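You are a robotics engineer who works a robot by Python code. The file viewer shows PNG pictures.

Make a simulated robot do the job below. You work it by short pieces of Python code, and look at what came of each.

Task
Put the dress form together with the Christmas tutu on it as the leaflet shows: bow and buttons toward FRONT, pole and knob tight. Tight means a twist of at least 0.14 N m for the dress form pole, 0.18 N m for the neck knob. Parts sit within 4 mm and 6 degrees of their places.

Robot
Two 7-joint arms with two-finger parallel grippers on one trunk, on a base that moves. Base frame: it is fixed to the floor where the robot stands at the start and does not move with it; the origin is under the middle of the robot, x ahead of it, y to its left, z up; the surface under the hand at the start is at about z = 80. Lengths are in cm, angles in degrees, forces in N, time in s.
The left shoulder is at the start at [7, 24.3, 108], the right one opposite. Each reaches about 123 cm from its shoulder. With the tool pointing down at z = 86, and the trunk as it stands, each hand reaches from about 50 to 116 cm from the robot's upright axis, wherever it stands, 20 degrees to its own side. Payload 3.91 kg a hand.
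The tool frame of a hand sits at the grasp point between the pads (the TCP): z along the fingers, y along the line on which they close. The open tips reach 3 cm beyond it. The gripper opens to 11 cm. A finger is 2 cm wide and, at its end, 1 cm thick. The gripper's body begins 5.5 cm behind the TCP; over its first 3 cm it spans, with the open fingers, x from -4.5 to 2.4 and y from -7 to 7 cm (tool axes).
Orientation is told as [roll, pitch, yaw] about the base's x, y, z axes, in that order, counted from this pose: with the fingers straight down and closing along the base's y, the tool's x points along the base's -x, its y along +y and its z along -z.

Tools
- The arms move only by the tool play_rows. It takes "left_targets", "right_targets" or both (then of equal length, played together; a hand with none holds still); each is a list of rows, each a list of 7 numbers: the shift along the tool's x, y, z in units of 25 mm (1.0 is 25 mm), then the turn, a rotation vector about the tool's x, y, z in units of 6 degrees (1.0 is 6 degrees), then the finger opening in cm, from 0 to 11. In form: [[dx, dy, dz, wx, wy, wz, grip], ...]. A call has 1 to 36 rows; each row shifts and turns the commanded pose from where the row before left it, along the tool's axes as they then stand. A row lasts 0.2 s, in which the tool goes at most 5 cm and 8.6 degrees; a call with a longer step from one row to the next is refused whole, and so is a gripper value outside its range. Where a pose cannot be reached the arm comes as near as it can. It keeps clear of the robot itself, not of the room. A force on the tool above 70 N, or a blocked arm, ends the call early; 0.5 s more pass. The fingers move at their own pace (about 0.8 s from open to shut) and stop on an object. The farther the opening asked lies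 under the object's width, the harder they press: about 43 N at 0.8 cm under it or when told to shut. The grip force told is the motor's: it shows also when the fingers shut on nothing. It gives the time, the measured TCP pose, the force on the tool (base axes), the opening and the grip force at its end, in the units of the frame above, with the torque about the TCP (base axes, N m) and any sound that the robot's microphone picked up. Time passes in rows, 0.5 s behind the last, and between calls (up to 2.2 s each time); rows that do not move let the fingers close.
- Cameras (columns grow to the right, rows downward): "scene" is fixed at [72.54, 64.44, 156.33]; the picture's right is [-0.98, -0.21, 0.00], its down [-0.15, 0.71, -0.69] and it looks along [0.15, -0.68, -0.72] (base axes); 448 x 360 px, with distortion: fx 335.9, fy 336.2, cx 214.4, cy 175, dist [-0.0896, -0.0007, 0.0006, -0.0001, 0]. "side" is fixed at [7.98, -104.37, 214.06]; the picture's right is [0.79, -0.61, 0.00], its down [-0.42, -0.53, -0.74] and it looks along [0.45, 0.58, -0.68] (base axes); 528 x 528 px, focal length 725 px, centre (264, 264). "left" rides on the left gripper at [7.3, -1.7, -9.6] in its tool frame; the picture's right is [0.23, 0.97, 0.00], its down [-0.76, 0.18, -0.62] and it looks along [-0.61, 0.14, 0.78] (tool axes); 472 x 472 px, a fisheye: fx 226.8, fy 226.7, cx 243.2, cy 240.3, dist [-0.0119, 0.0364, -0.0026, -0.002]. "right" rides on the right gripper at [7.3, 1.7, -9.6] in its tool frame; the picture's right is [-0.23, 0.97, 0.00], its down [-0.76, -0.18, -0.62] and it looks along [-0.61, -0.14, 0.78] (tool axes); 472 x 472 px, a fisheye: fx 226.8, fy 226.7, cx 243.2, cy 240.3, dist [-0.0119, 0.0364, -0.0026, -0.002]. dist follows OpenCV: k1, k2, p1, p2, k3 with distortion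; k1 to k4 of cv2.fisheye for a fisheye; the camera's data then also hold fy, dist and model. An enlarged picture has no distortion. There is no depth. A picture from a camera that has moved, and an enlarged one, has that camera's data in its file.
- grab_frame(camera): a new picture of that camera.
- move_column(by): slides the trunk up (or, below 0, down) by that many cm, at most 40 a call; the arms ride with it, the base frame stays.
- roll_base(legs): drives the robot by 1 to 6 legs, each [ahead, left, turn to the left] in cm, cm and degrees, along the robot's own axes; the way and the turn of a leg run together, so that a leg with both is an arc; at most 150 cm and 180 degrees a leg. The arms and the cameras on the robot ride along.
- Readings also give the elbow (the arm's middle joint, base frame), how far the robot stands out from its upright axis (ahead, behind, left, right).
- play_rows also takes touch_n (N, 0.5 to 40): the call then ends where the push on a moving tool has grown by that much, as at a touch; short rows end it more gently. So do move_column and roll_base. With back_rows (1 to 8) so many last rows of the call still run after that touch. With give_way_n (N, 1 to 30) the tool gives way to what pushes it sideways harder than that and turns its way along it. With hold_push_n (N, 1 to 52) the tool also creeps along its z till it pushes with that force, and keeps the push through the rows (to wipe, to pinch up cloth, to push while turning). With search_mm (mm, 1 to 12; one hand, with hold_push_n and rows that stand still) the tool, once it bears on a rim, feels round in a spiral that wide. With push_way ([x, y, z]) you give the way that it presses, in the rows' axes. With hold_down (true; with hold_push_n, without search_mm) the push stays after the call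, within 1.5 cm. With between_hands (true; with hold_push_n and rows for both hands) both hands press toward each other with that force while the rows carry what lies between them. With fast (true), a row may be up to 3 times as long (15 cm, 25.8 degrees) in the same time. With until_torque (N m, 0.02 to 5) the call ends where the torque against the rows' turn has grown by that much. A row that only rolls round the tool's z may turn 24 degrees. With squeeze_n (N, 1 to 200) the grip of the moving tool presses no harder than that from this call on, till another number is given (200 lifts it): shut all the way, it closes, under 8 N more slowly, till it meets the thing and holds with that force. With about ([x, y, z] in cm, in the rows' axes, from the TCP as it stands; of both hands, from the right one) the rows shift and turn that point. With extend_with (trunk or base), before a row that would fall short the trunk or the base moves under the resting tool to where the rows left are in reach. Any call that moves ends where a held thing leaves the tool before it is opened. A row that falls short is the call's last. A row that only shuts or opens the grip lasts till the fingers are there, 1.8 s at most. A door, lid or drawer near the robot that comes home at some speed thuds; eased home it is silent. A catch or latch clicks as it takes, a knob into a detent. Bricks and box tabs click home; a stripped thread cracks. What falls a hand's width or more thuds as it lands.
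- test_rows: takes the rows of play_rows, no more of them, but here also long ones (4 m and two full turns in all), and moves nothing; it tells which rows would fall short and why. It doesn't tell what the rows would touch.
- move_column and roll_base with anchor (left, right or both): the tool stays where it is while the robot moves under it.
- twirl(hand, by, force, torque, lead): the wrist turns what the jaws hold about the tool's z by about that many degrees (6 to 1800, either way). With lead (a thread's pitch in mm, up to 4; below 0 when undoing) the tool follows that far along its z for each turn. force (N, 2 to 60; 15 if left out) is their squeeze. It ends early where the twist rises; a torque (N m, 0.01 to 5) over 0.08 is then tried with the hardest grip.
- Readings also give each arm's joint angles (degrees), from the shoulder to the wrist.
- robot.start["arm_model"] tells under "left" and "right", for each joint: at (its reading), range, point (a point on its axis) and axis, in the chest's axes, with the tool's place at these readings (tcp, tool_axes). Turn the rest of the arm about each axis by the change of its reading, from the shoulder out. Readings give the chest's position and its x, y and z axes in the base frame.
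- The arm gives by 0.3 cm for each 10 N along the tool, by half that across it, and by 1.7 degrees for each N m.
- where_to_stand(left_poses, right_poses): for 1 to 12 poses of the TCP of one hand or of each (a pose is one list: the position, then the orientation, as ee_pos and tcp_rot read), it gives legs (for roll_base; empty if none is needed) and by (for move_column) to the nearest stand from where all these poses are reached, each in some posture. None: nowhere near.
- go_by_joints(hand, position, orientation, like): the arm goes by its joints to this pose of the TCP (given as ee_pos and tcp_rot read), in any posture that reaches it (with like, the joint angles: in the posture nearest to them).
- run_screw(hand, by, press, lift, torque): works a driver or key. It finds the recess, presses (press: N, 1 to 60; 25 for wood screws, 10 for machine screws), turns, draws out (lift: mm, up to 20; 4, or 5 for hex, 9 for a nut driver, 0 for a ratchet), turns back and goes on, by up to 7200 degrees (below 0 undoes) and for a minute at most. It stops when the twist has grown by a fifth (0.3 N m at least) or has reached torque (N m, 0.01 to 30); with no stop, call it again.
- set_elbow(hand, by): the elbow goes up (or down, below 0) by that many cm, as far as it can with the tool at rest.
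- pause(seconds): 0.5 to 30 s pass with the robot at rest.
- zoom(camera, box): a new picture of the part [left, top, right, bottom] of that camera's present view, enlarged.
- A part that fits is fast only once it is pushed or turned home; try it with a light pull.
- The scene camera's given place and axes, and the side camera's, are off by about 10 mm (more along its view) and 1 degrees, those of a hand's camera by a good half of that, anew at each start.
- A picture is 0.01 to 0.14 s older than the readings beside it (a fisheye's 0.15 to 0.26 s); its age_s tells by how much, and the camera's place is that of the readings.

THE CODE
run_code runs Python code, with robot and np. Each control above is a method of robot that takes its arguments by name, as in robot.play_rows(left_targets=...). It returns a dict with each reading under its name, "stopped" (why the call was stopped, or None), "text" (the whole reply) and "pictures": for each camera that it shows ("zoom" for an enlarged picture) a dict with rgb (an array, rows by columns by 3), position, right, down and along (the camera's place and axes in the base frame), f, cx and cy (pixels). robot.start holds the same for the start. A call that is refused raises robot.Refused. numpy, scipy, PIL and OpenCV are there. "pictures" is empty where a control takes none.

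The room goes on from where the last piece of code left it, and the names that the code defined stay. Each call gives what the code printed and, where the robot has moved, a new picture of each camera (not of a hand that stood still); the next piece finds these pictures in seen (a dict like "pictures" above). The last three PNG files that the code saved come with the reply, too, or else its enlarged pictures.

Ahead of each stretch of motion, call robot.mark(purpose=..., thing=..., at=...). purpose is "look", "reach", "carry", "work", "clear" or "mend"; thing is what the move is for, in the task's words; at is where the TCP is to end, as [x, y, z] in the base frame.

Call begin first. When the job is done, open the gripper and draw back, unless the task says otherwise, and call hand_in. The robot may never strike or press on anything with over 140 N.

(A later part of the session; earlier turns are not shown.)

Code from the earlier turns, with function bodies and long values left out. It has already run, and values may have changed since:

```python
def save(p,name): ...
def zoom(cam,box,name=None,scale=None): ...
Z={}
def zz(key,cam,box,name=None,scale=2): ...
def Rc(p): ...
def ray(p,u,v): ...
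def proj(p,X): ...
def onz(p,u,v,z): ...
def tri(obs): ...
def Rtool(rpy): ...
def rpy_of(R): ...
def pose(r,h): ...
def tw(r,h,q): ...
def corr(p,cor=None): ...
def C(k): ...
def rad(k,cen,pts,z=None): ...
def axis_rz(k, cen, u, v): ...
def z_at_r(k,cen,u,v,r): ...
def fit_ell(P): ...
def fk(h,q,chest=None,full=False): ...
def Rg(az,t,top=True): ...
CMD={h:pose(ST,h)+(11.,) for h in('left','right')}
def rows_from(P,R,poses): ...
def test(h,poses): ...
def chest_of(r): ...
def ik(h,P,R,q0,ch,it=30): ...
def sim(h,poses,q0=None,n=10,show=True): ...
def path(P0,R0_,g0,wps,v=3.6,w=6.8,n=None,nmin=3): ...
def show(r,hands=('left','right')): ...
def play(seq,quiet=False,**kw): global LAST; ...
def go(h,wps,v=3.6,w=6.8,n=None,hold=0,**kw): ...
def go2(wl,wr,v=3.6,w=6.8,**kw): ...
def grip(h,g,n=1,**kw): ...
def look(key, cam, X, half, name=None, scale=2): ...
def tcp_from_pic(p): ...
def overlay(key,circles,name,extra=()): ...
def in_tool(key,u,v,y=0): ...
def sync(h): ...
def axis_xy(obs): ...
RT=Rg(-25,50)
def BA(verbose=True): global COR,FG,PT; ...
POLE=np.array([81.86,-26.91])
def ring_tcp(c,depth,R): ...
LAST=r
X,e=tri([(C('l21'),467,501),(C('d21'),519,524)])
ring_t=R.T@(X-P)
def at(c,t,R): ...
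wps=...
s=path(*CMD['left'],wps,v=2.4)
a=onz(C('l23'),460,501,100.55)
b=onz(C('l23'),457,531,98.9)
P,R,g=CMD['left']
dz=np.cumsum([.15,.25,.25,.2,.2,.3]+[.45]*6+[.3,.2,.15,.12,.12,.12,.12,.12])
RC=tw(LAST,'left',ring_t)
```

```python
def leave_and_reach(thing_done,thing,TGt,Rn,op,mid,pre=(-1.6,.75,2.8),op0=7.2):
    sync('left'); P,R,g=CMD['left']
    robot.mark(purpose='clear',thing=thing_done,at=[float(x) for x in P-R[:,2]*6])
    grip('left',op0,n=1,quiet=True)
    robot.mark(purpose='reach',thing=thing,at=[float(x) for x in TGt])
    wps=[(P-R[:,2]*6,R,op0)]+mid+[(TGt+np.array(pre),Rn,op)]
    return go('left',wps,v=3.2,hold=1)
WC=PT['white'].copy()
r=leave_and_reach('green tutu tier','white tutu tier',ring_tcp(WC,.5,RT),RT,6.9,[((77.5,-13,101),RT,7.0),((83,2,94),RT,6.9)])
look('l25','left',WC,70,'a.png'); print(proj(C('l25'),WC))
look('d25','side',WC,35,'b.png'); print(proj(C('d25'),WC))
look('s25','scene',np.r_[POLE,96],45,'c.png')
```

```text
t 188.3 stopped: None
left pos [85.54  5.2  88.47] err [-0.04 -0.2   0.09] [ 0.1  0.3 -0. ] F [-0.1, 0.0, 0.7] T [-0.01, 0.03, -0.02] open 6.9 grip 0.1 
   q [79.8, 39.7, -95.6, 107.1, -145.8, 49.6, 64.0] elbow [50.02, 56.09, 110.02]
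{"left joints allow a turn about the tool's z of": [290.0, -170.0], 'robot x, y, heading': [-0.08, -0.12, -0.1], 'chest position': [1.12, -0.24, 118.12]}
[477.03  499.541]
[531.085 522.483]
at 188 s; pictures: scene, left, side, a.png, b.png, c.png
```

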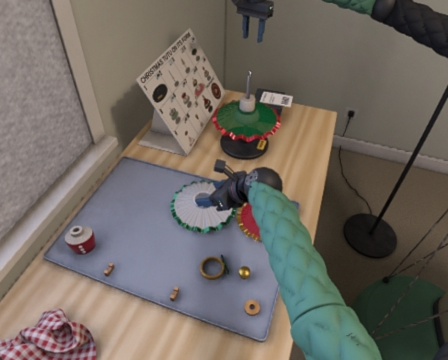

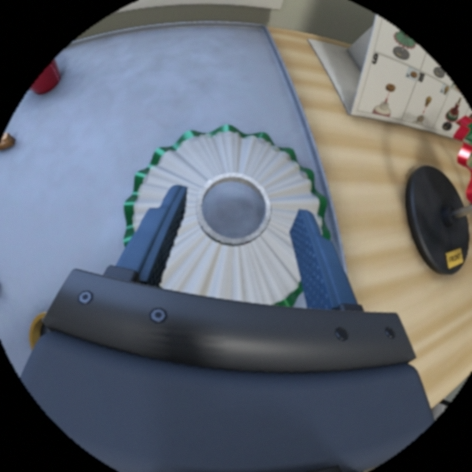

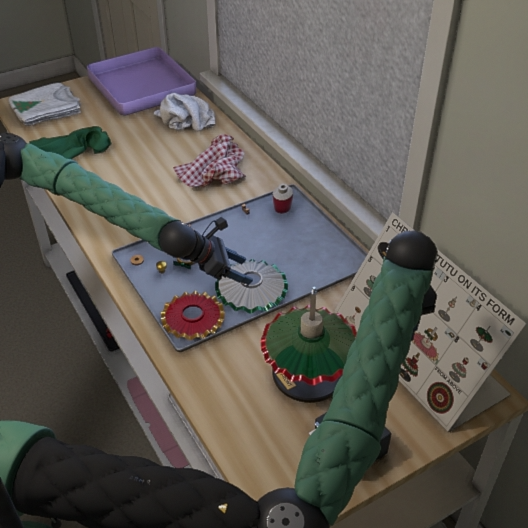

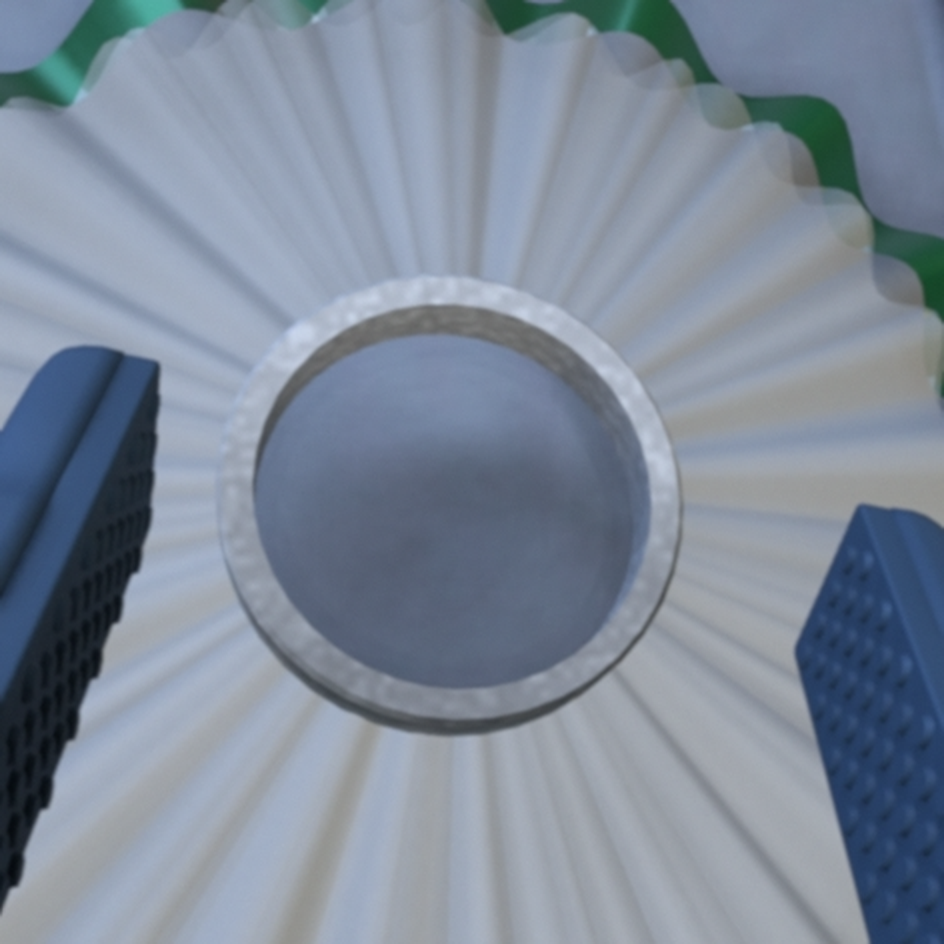

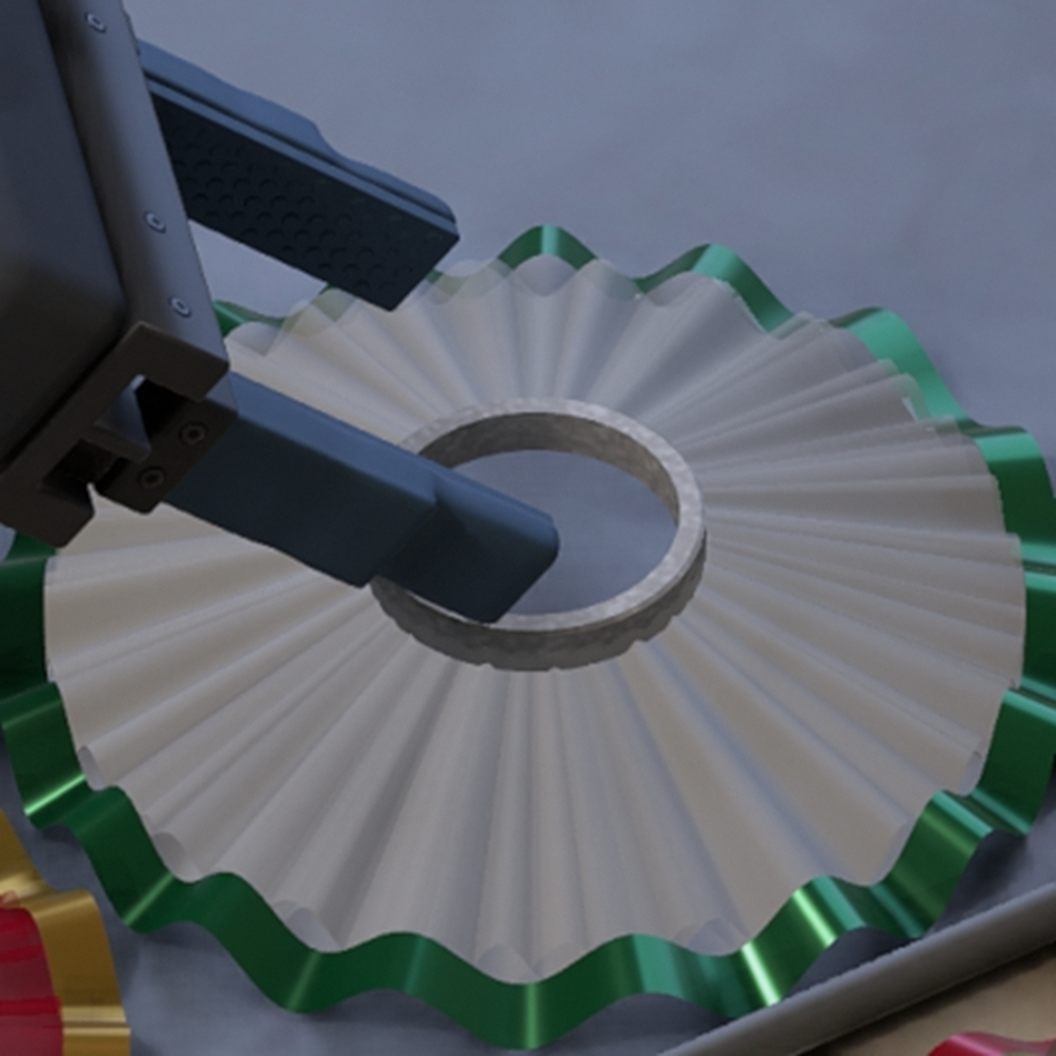

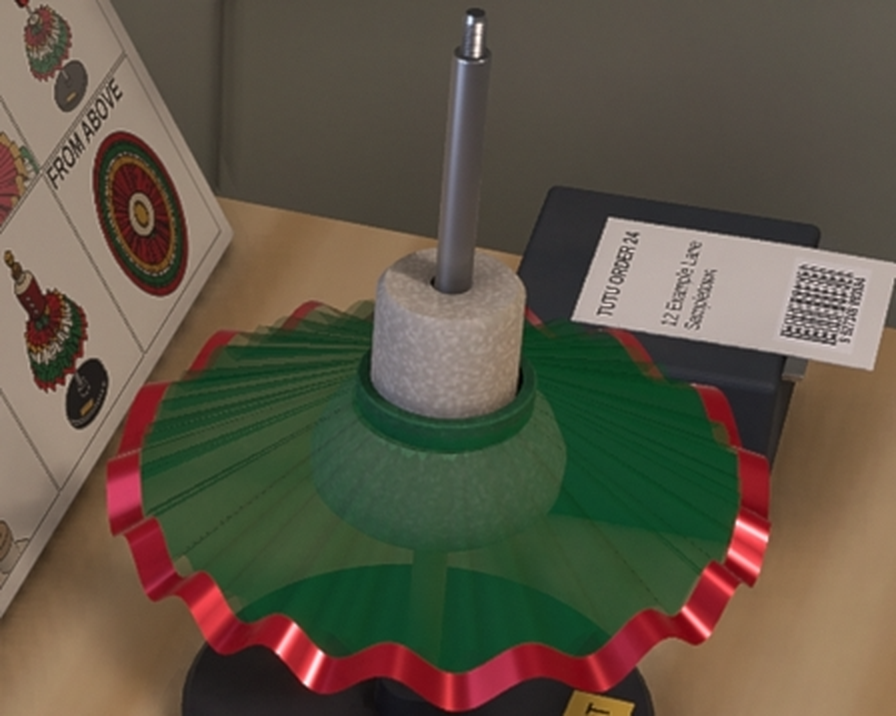

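```python
def rel(key,u,v,dz):
    # point at height dz relative to the TCP, as offset from the TCP in base axes (free of pose noise)
    P,R=tcp_from_pic(Z[key]); return onz(C(key),u,v,P[2]+dz)-P
print('held',rel('l21',467,501,-2.45),rel('l22',453,502,-2.45),rel('l23',460,501,-2.45),'nominal',RT@np.array([-.96,0,3.03]))
P,R=pose(LAST,'left')
w=rel('l25',451.5,497,WC[2]-P[2]); print(w,P+w,WC)
print(tri([(C('l25'),451.5,497),(C('d25'),533,515)]))
print('far corner',proj(C('d25'),tw(LAST,'left',(-.96,-3.55,3.04))),proj(C('d25'),tw(LAST,'left',(.96,-3.55,3.04))))
```

```text
held [ 1.454 -0.565 -2.45 ] [ 1.427 -0.556 -2.45 ] [ 1.456 -0.555 -2.45 ] nominal [ 1.544 -0.72  -2.683]
[ 3.336 -1.184 -5.07 ] [88.876  4.016 83.4  ] [88.727  3.928 83.4  ]
(array([88.92 ,  4.187, 83.255]), [0.04, 0.04])
far corner [389.103 308.614] [457.817 234.912]
at 188 s; pictures: none, as the robot has not moved
```

```python
def grip_ring(xy,ztop,op=6.6,maxdepth=.8):
    sync('left'); P,R,g=CMD['left']
    z0=ztop+2.68
    s=path(P,R,g,[((*xy,z0+.45),RT,op)],v=1.0)+[(np.array([*xy,z0+.3-.15*k]),RT,op) for k in range(int((maxdepth+.3)/.15)+1)]
    r=play({'left':s},touch_n=2.5); print('corner depth',z0-r['left_ee_pos'][2])
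    return grip('left',0,n=3,squeeze_n=20)
r=grip_ring((87.40,4.58),83.4)
look('l26','left',WC,75,'a.png'); look('d26','side',WC,30,'b.png')
```

```text
t 191.3 stopped: stopped in row 12 (left hand): the force on the tool changed by as much as was asked; the commanded pose now lies on the row's line, as far along as the tool got
left pos [87.46  4.78 85.94] err [0. 0. 0.] [0. 0. 0.] F [0.2, 0.5, 1.1] T [0.01, 0.0, 0.03] open 6.59 grip 0.1 
   q [77.8, 38.2, -95.0, 103.6, -147.3, 47.5, 63.6] elbow [50.58, 54.73, 108.65]
{"left joints allow a turn about the tool's z of": [290.0, -170.0], 'robot x, y, heading': [-0.08, -0.12, -0.1], 'chest position': [1.24, -0.25, 118.05], 'stopped in row 12 (left hand)': "the force on the tool changed by as much as was asked; the commanded pose now lies on the row's line, as far along as the tool got"}
corner depth 0.14000000000001478
t 192.6 stopped: None
left pos [87.6   4.7  86.09] err [ 0.14 -0.08  0.15] [-0.1 -0.1 -0.3] F [0.9, 0.6, 2.2] T [-0.03, -0.08, 0.1] open 5.82 grip 20.7 
   q [77.8, 38.2, -95.0, 103.6, -147.2, 47.5, 63.5] elbow [50.58, 54.73, 108.65]
{"left joints allow a turn about the tool's z of": [290.0, -170.0], 'robot x, y, heading': [-0.08, -0.12, -0.1], 'chest position': [1.22, -0.26, 118.06]}
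at 193 s; pictures: scene, left, side, a.png, b.png
```

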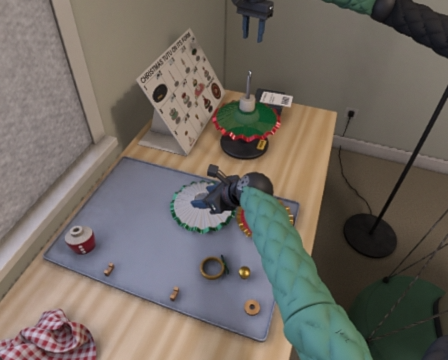

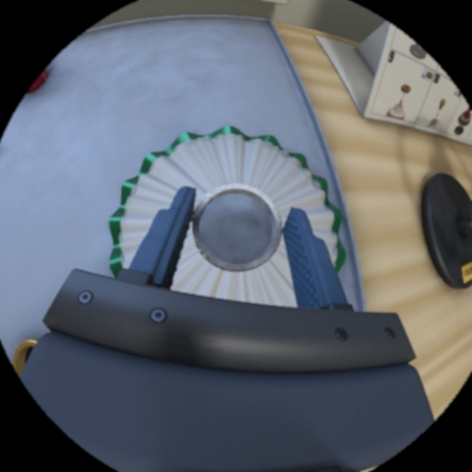

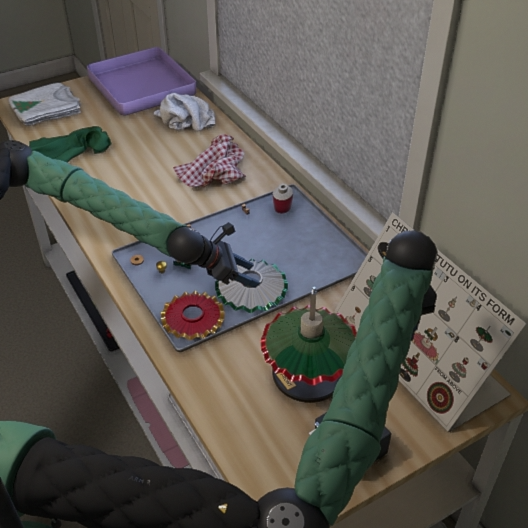

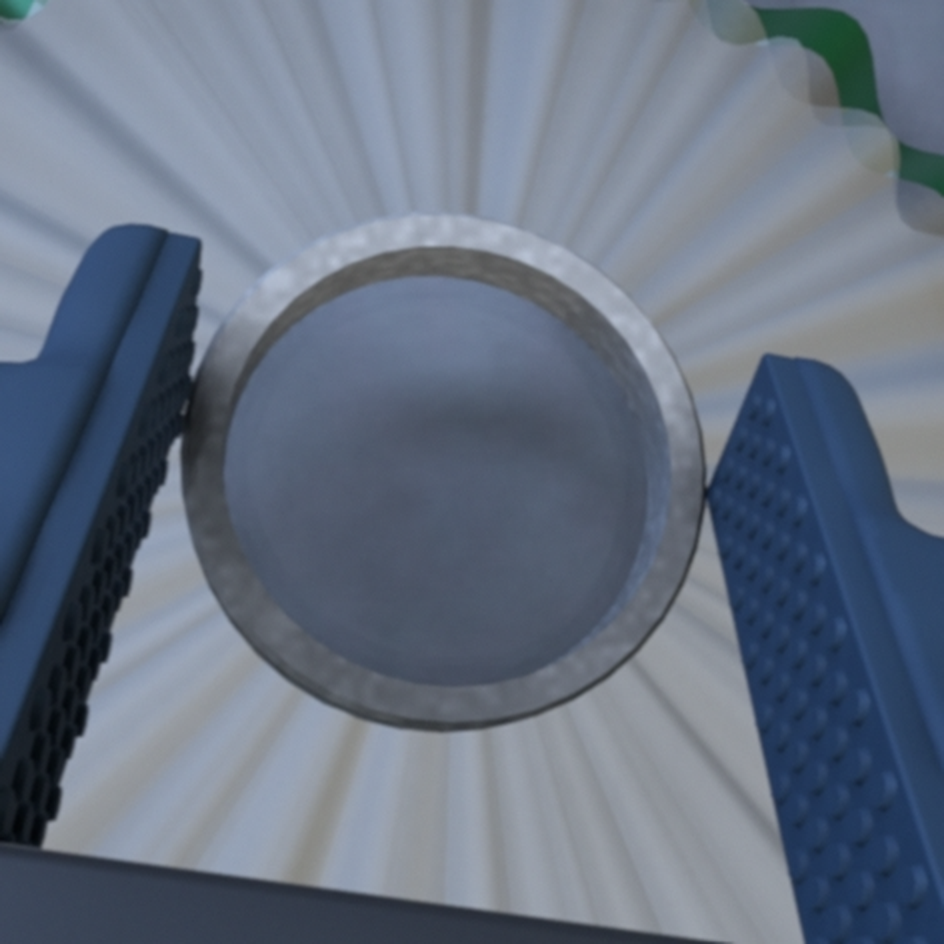

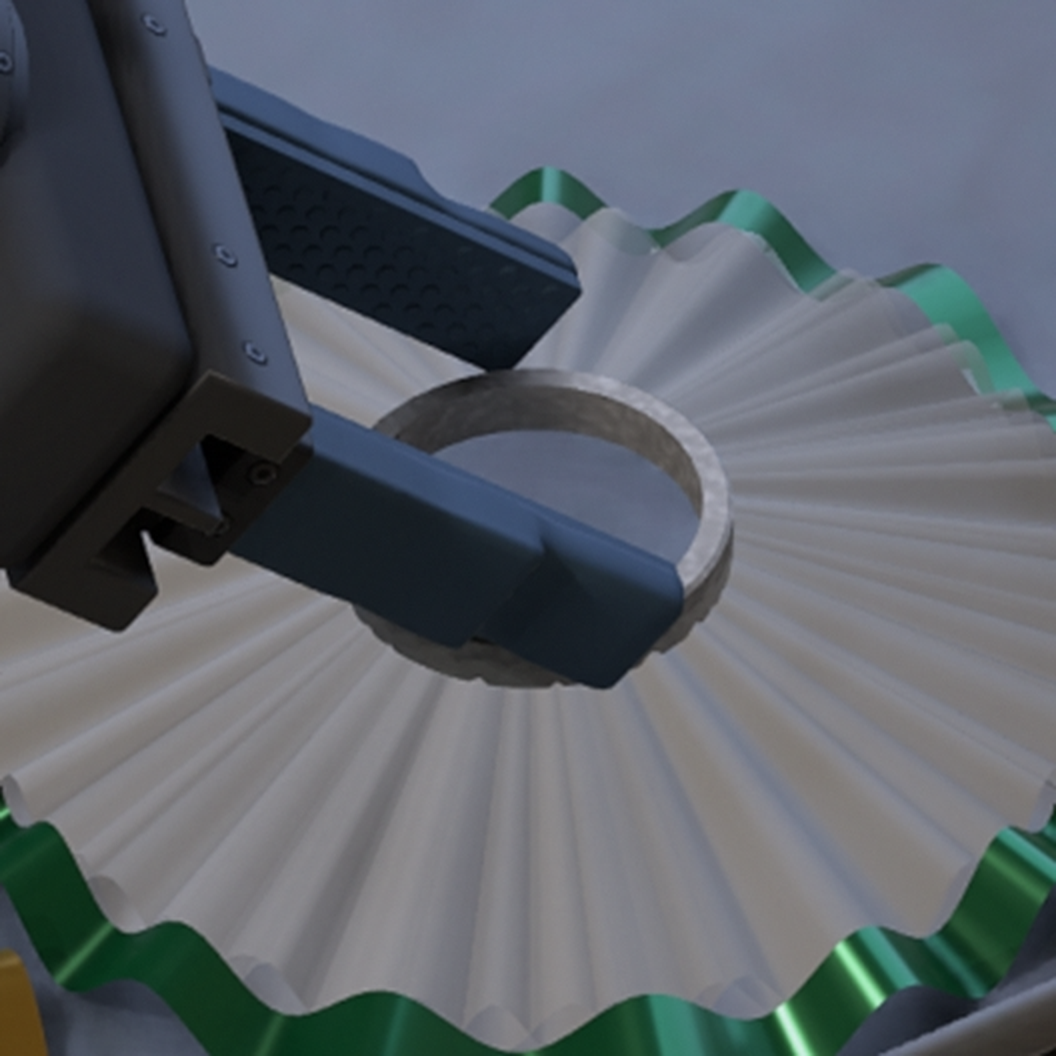

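```python
robot.mark(purpose='carry',thing='white tutu tier',at=[80.4,-26.3,98.9])
sync('left'); P,R,g=CMD['left']
r=go('left',[(P+[0,0,2.2],R,0)],v=.6,hold=1)
look('l27','left',WC+[0,0,2],75,'a.png')
look('d27','side',WC+[0,0,1],45,'b.png')
print(rel('l26',445,470,-2.5))
```

```text
t 194.4 stopped: None
left pos [87.47  4.64 88.18] err [-0.13 -0.06 -0.11] [0.1 0.1 0.1] F [0.9, 0.3, 0.3] T [0.02, 0.0, -0.01] open 5.82 grip 20.9 
   q [79.0, 38.5, -94.3, 104.5, -145.2, 48.7, 62.4] elbow [50.9, 54.79, 109.25]
{"left joints allow a turn about the tool's z of": [290.0, -170.0], 'robot x, y, heading': [-0.08, -0.12, -0.1], 'chest position': [1.24, -0.25, 118.06]}
[ 1.29  -0.517 -2.5  ]
at 194 s; pictures: scene, left, side, a.png, b.png
```

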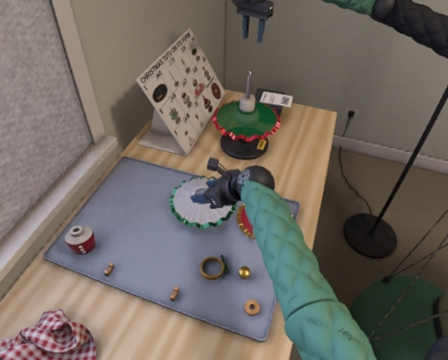

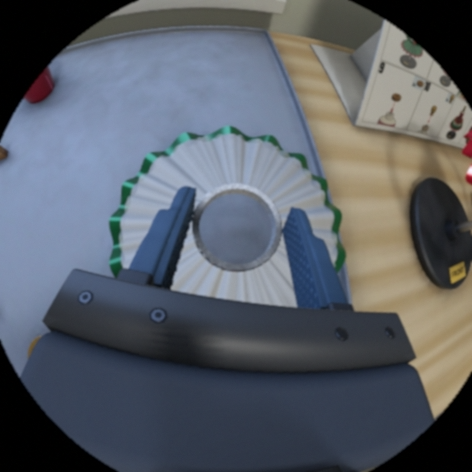

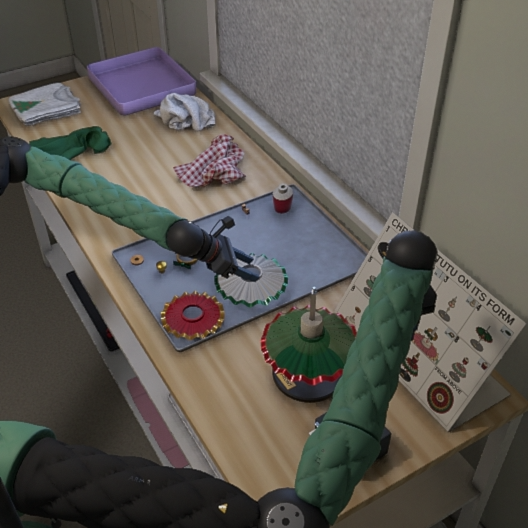

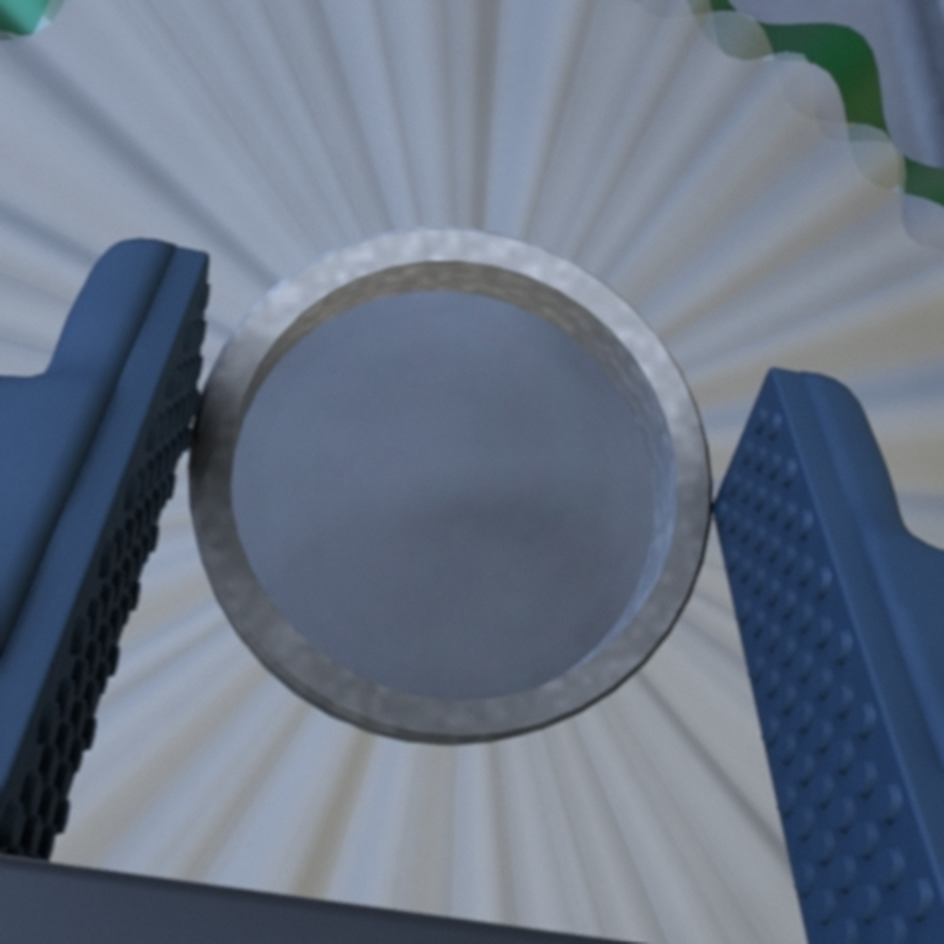

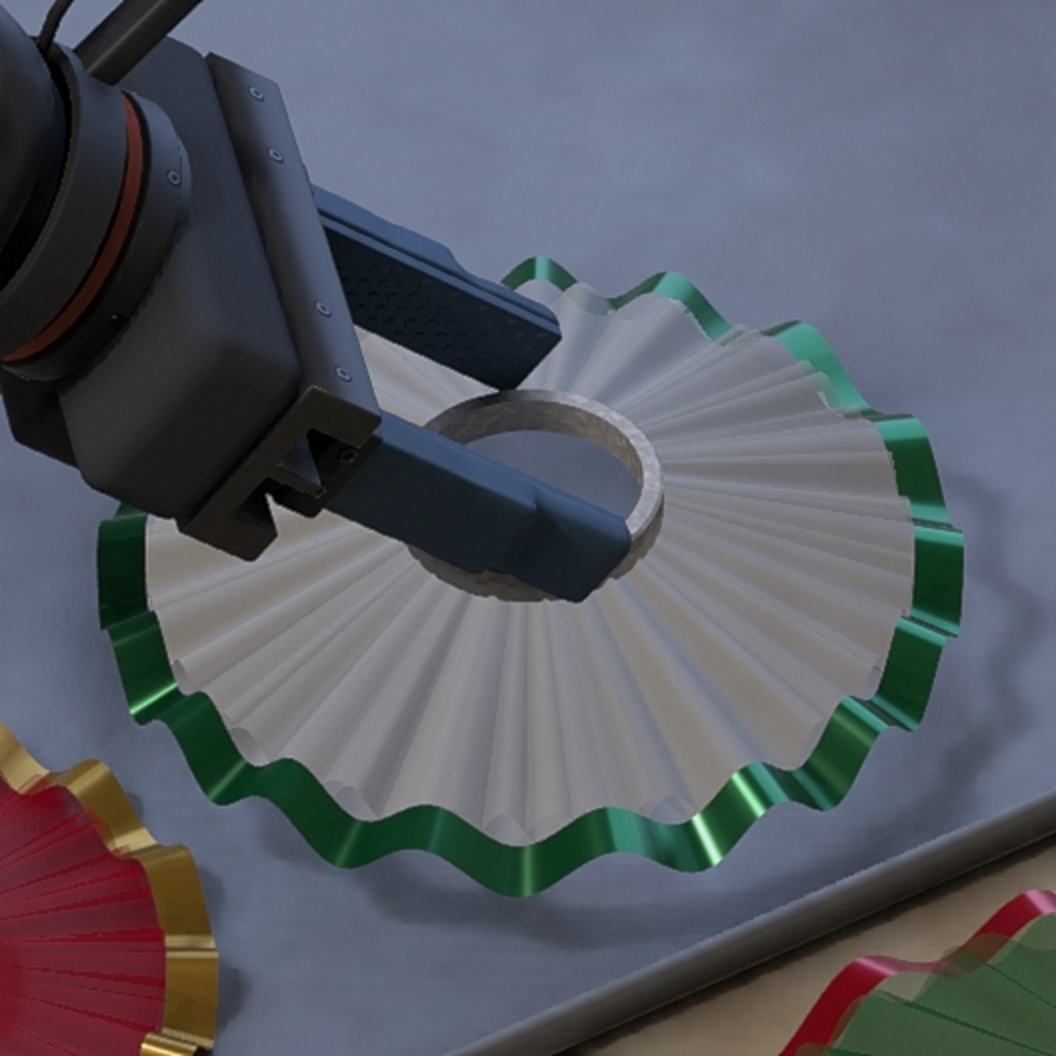

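```python
sync('left'); P,R,g=CMD['left']
TW=np.array([80.50,-26.34])
wps=[((86.8,3,97),RT,0),((84.5,-5,110),RT,0),((82.3,-15,115.5),RT,0),((TW[0],TW[1]+1.5,115.5),RT,0),((*TW,112),RT,0),((*TW,103.0),RT,0)]
s=path(*CMD['left'],wps,v=2.4); print(len(s))
r=play({'left':s+[s[-1]]})
RC=np.array(r['left_ee_pos'])+[1.35,-.6,-2.5]
look('l28','left',RC,75,'a.png'); look('d28','side',RC,30,'b.png'); look('s28','scene',RC,28,'c.png')
```

```text
28
t 200.3 stopped: None
left pos [ 80.44 -26.36 102.78] err [-0.06 -0.02 -0.22] [ 0.2 -0.1 -0.1] F [-0.6, -0.2, -0.1] T [0.03, -0.01, -0.03] open 5.82 grip 21.0 
   q [90.8, 10.0, -93.1, 98.4, -137.9, 67.6, 74.5] elbow [60.76, 29.82, 118.52]
{"left joints allow a turn about the tool's z of": [210.0, -130.0], 'robot x, y, heading': [-0.08, -0.12, -0.1], 'chest position': [1.3, -0.52, 117.88]}
at 200 s; pictures: scene, left, side, a.png, b.png, c.png
```

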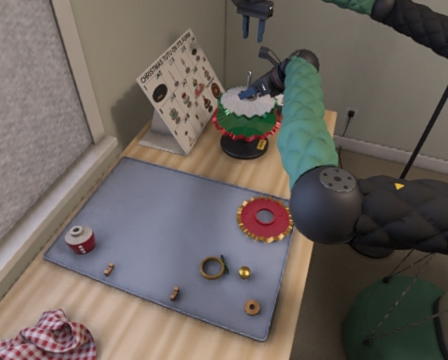

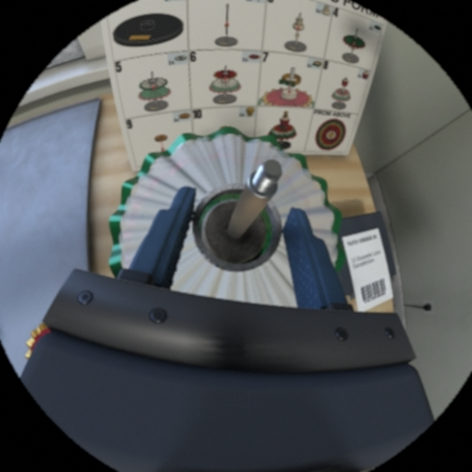

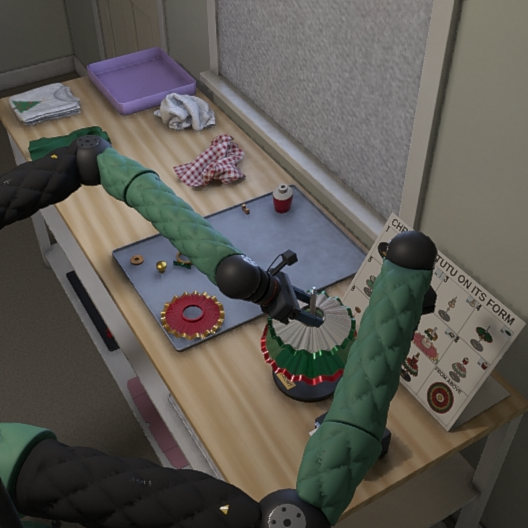

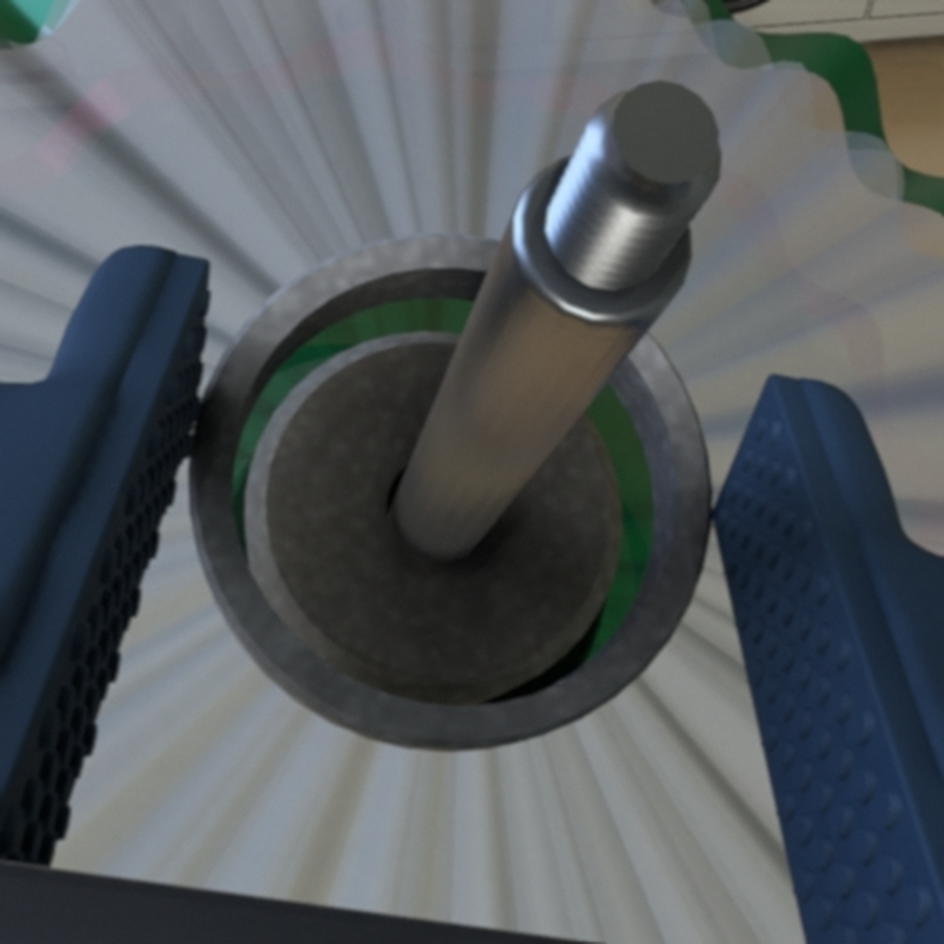

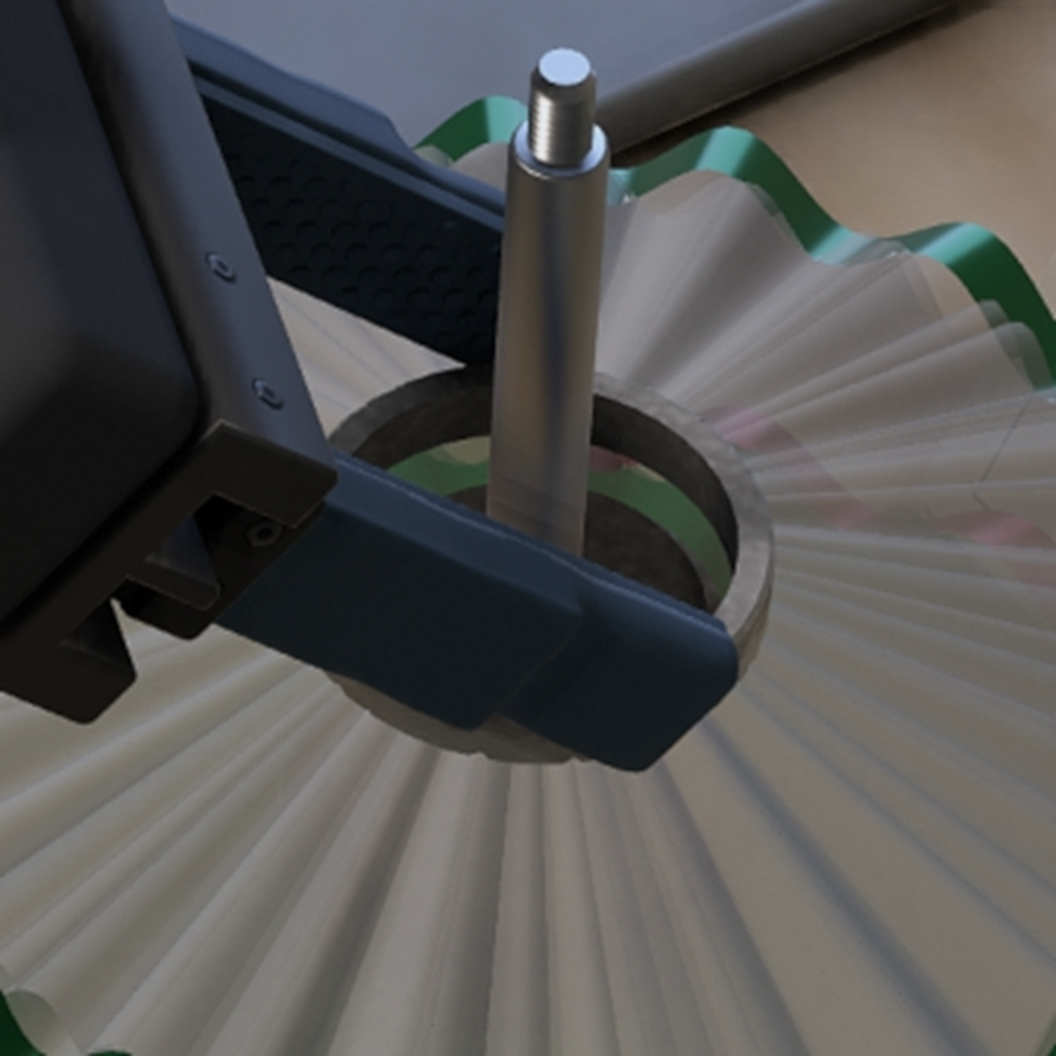

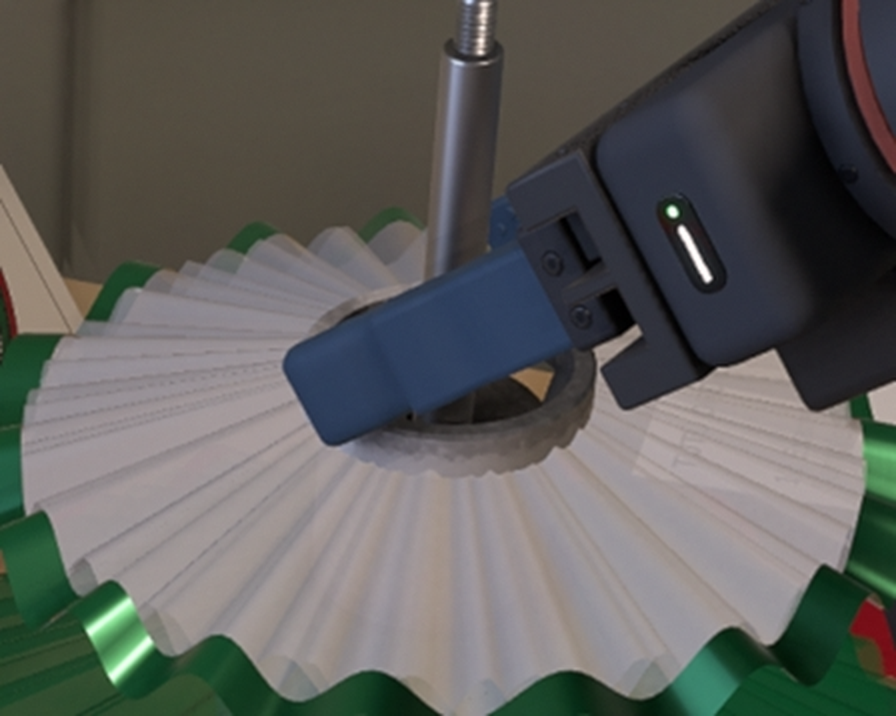

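```python
a=onz(C('l28'),451,490,100.25); b=onz(C('l28'),444,514,98.9); d=a-b; print(d)
def slide(cor,ztcp,over=.45):
    sync('left'); P,R,g=CMD['left']; tot=P[2]-ztcp
    steps=[.15,.25,.25,.3]; rest=tot-.6-sum(steps); n=max(1,int(np.ceil(rest/.45))); steps+=[rest/n]*n+[.25,.2]+[.12]*int((.15+over)/.12)
    r=play({'left':[(P+[cor[0],cor[1],-x],R,0) for x in np.cumsum(steps)]},touch_n=2.5); return r
r=slide(-d[:2]*.7,98.85)
RC=np.array(r['left_ee_pos'])+[1.35,-.6,-2.5]
look('l29','left',RC,75,'a.png'); look('s29','scene',RC+[0,0,1],45,'c.png')
```

```text
[-0.002  0.104  1.35 ]
t 204.1 stopped: stopped in row 16 (left hand): the force on the tool changed by as much as was asked; the commanded pose now lies on the row's line, as far along as the tool got
left pos [ 80.42 -26.37  98.91] err [0. 0. 0.] [0. 0. 0.] F [1.0, 0.4, 1.2] T [0.01, 0.0, -0.02] open 5.82 grip 21.2 
   q [87.9, 9.8, -94.5, 97.9, -141.5, 66.6, 75.6] elbow [61.11, 29.98, 115.84]
{"left joints allow a turn about the tool's z of": [300.0, -130.0], 'robot x, y, heading': [-0.08, -0.12, -0.1], 'chest position': [1.2, -0.55, 118.34], 'stopped in row 16 (left hand)': "the force on the tool changed by as much as was asked; the commanded pose now lies on the row's line, as far along as the tool got"}
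at 204 s; pictures: scene, left, side, a.png, c.png
```

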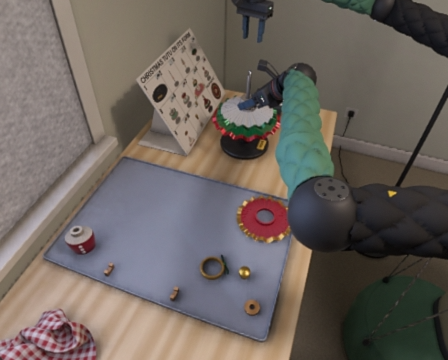

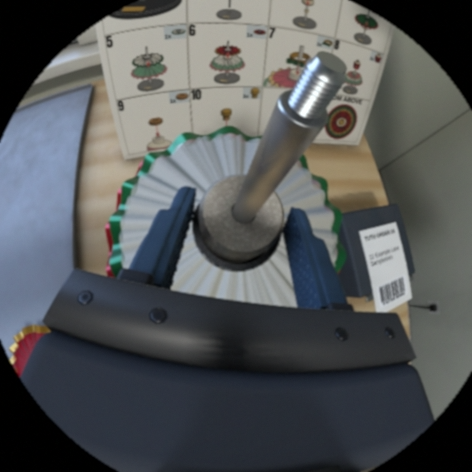

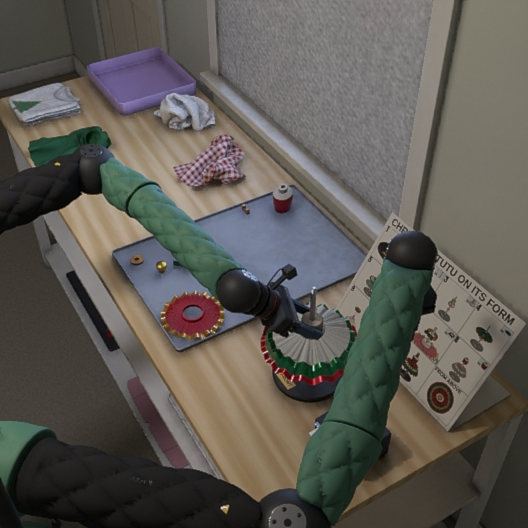

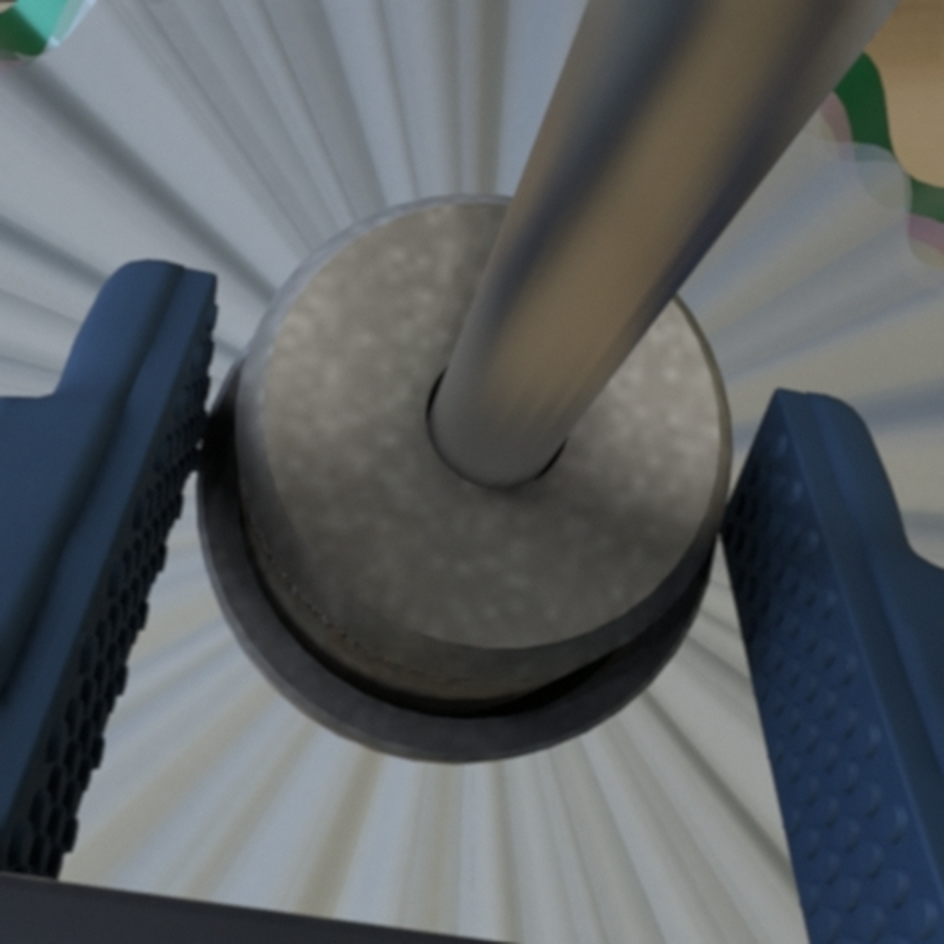

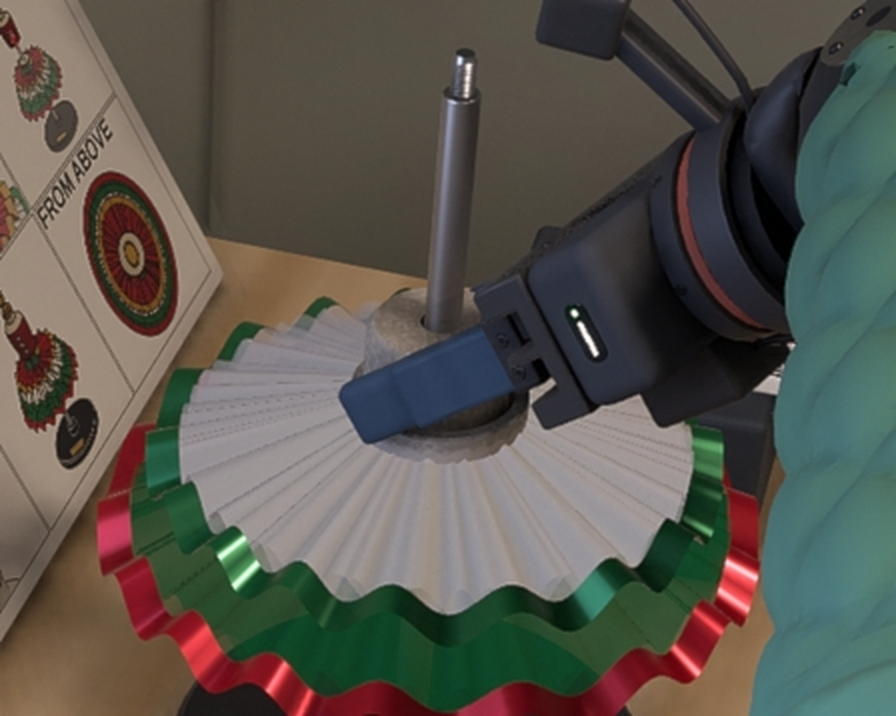

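```python
for az in(-25,-45,-60):
    R=Rg(az,50); print('red',az); sim('left',[((76,-24,103),RT),(ring_tcp(PT['red'],.2,R),R),((75,-8,112),Rg((az-25)/2,50)),((80.4,-26.3,100),RT)])
for az in(-10,0,13):
    R=Rg(az,50); print('sash',az); sim('left',[((76,-24,103),RT),(ring_tcp(PT['sash'],.8,R),R),((80.4,-26.3,100),Rg(az-38,50))])
for az in(-10,0,13):
    R=Rg(az,38); print('sash t38',az); sim('left',[((76,-24,103),RT),(ring_tcp(PT['sash'],.8,R),R),((80.4,-26.3,100),Rg(az-38,38))])
for az,t in((-60,35),(-60,45),(-45,35),(-30,30)):
    R=Rg(az,t); print('bod',az,t); sim('left',[((76,-24,103),RT),(PT['bod']-[0,0,1.]-R[:,2]*2.3,R),((100,10,112),Rg(az+25,t)),((81,-26.9,117),Rg(az+52,t)),((81,-26.9,107),Rg(az+52,t))])
```

```text
red -25
[ 76. -24. 103.] [  90.   13.  -93.  106. -140.   71.   78.] min|q6| 67 err 0.0 elbow [ 62.  32. 118.]
[69.1  5.4 84.5] [  78.   45. -104.  126. -161.   59.   80.] min|q6| 59 err 0.0 elbow [ 48.  59. 109.]
[ 75.  -8. 112.] [  99.   31.  -92.  119. -130.   69.   73.] min|q6| 60 err 0.0 elbow [ 56.  48. 125.]
[ 80.4 -26.3 100. ] [  90.   10.  -96.   98. -140.   66.   77.] min|q6| 66 err 0.0 elbow [ 62.  29. 118.]
red -45
[ 76. -24. 103.] [  90.   13.  -93.  106. -140.   71.   78.] min|q6| 67 err 0.0 elbow [ 62.  32. 118.]
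[69.5  5.9 84.5] [  81.   49. -106.  124. -152.   38.   59.] min|q6| 38 err 0.0 elbow [ 46.  62. 111.]
[ 75.  -8. 112.] [ 102.   33.  -95.  118. -126.   58.   65.] min|q6| 40 err 0.0 elbow [ 55.  50. 127.]
[ 80.4 -26.3 100. ] [  93.   10.  -99.   98. -139.   64.   79.] min|q6| 58 err 0.0 elbow [ 62.  29. 120.]
red -60
[ 76. -24. 103.] [  90.   13.  -93.  106. -140.   71.   78.] min|q6| 67 err 0.0 elbow [ 62.  32. 118.]
[69.8  6.2 84.5] [  89.   49. -114.  120. -135.   22.   38.] min|q6| 22 err 0.02 elbow [ 47.  62. 116.]
[ 75.  -8. 112.] [ 105.   34.  -99.  118. -121.   49.   58.] min|q6| 25 err 0.0 elbow [ 54.  51. 129.]
[ 80.4 -26.3 100. ] [  95.    9. -101.   98. -138.   63.   81.] min|q6| 50 err 0.0 elbow [ 62.  29. 121.]
sash -10
[ 76. -24. 103.] [  90.   13.  -93.  106. -140.   71.   78.] min|q6| 67 err 0.0 elbow [ 62.  32. 118.]
[80.  23.7 83.5] [  79.   56. -102.  116. -158.   51.   78.] min|q6| 51 err 0.0 elbow [ 40.  67. 111.]
[ 80.4 -26.3 100. ] [  93.   14.  -99.   98. -129.   45.   56.] min|q6| 45 err 0.01 elbow [ 62.  33. 120.]
sash 0
[ 76. -24. 103.] [  90.   13.  -93.  106. -140.   71.   78.] min|q6| 67 err 0.0 elbow [ 62.  32. 118.]
[80.  23.4 83.5] [  78.   54. -101.  116. -159.   61.   87.] min|q6| 61 err 0.0 elbow [ 42.  65. 110.]
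[ 80.4 -26.3 100. ] [  90.   13.  -96.   99. -136.   55.   65.] min|q6| 55 err 0.0 elbow [ 62.  32. 118.]
sash 13
[ 76. -24. 103.] [  90.   13.  -93.  106. -140.   71.   78.] min|q6| 67 err 0.0 elbow [ 62.  32. 118.]
[80.  23.  83.5] [  78.   50. -101.  115. -159.   74.   96.] min|q6| 73 err 0.0 elbow [ 45.  63. 110.]
[ 80.4 -26.3 100. ] [  89.   10.  -94.   98. -141.   67.   76.] min|q6| 67 err 0.0 elbow [ 62.  29. 116.]
sash t38 -10
[ 76. -24. 103.] [  90.   13.  -93.  106. -140.   71.   78.] min|q6| 67 err 0.0 elbow [ 62.  32. 118.]
[80.6 23.6 83.8] [  82.   54. -102.  113. -138.   54.   67.] min|q6| 54 err 0.0 elbow [ 42.  66. 113.]
[ 80.4 -26.3 100. ] [  92.   12.  -95.   94. -114.   54.   43.] min|q6| 54 err 0.0 elbow [ 62.  31. 120.]
sash t38 0
[ 76. -24. 103.] [  90.   13.  -93.  106. -140.   71.   78.] min|q6| 67 err 0.0 elbow [ 62.  32. 118.]
[80.6 23.4 83.8] [  81.   53. -100.  113. -141.   62.   77.] min|q6| 62 err 0.0 elbow [ 43.  64. 112.]
[ 80.4 -26.3 100. ] [  91.   11.  -94.   95. -120.   61.   55.] min|q6| 61 err 0.0 elbow [ 62.  30. 119.]
sash t38 13
[ 76. -24. 103.] [  90.   13.  -93.  106. -140.   71.   78.] min|q6| 67 err 0.0 elbow [ 62.  32. 118.]
[80.6 23.2 83.8] [  80.   50.  -99.  113. -142.   72.   89.] min|q6| 72 err 0.0 elbow [ 45.  63. 111.]
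[ 80.4 -26.3 100. ] [  90.    9.  -92.   94. -126.   70.   68.] min|q6| 70 err 0.0 elbow [ 62.  28. 117.]
bod -60 35
[ 76. -24. 103.] [  90.   13.  -93.  106. -140.   71.   78.] min|q6| 67 err 0.0 elbow [ 62.  32. 118.]
[115.9  25.9  88.7] [ 82.  16. -85.  20. -64.  65. -65.] min|q6| 40 err 0.02 elbow [ 61.  35. 111.]
[100.  10. 112.] [ 104.   33. -101.   82.  -87.   54.   15.] min|q6| 52 err 0.01 elbow [ 54.  50. 128.]
[ 81.  -26.9 117. ] [ 115.    3. -103.   88. -100.   71.   81.] min|q6| 54 err 0.0 elbow [ 58.  23. 140.]
[ 81.  -26.9 107. ] [ 110.    2. -107.   90. -107.   68.   86.] min|q6| 68 err 0.01 elbow [ 60.  22. 135.]
bod -60 45
[ 76. -24. 103.] [  90.   13.  -93.  106. -140.   71.   78.] min|q6| 67 err 0.0 elbow [ 62.  32. 118.]
[115.7  26.2  88.5] [ 79.  20. -81.  26. -58.  60. -68.] min|q6| 32 err 0.01 elbow [ 59.  39. 109.]
[100.  10. 112.] [ 105.   36. -104.   86.  -92.   42.   20.] min|q6| 40 err 0.01 elbow [ 53.  52. 129.]
[ 81.  -26.9 117. ] [ 115.    4. -104.   92. -112.   71.   88.] min|q6| 43 err 0.0 elbow [ 58.  23. 140.]
[ 81.  -26.9 107. ] [ 109.    2. -108.   93. -119.   68.   94.] min|q6| 68 err 0.01 elbow [ 60.  22. 135.]
bod -45 35
[ 76. -24. 103.] [  90.   13.  -93.  106. -140.   71.   78.] min|q6| 67 err 0.0 elbow [ 62.  32. 118.]
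[115.6  25.7  88.7] [ 82.  23. -88.  37. -72.  54. -40.] min|q6| 41 err 0.02 elbow [ 59.  42. 111.]
[100.  10. 112.] [ 105.   32. -102.   84.  -97.   57.   36.] min|q6| 49 err 0.01 elbow [ 55.  49. 130.]
[ 81.  -26.9 117. ] [ 113.    0. -101.   85. -101.   81.   93.] min|q6| 59 err 0.0 elbow [ 59.  20. 139.]
[ 81.  -26.9 107. ] [ 108.   -1. -106.   87. -107.   78.   98.] min|q6| 78 err 0.01 elbow [ 60.  20. 134.]
bod -30 30
[ 76. -24. 103.] [  90.   13.  -93.  106. -140.   71.   78.] min|q6| 67 err 0.0 elbow [ 62.  32. 118.]
[115.6  25.4  88.9] [ 83.  23. -91.  41. -84.  53. -15.] min|q6| 48 err 0.01 elbow [ 59.  42. 112.]
[100.  10. 112.] [ 104.   30.  -99.   81. -101.   68.   50.] min|q6| 53 err 0.0 elbow [ 56.  47. 129.]
[ 81.  -26.9 117. ] [110.  -2. -98.  79. -99.  92. 102.] min|q6| 70 err 0.0 elbow [ 59.  18. 136.]
[ 81.  -26.9 107. ] [ 105.   -2. -102.   81. -103.   88.  106.] min|q6| 88 err 0.01 elbow [ 61.  18. 131.]
at 204 s; pictures: none, as the robot has not moved
```

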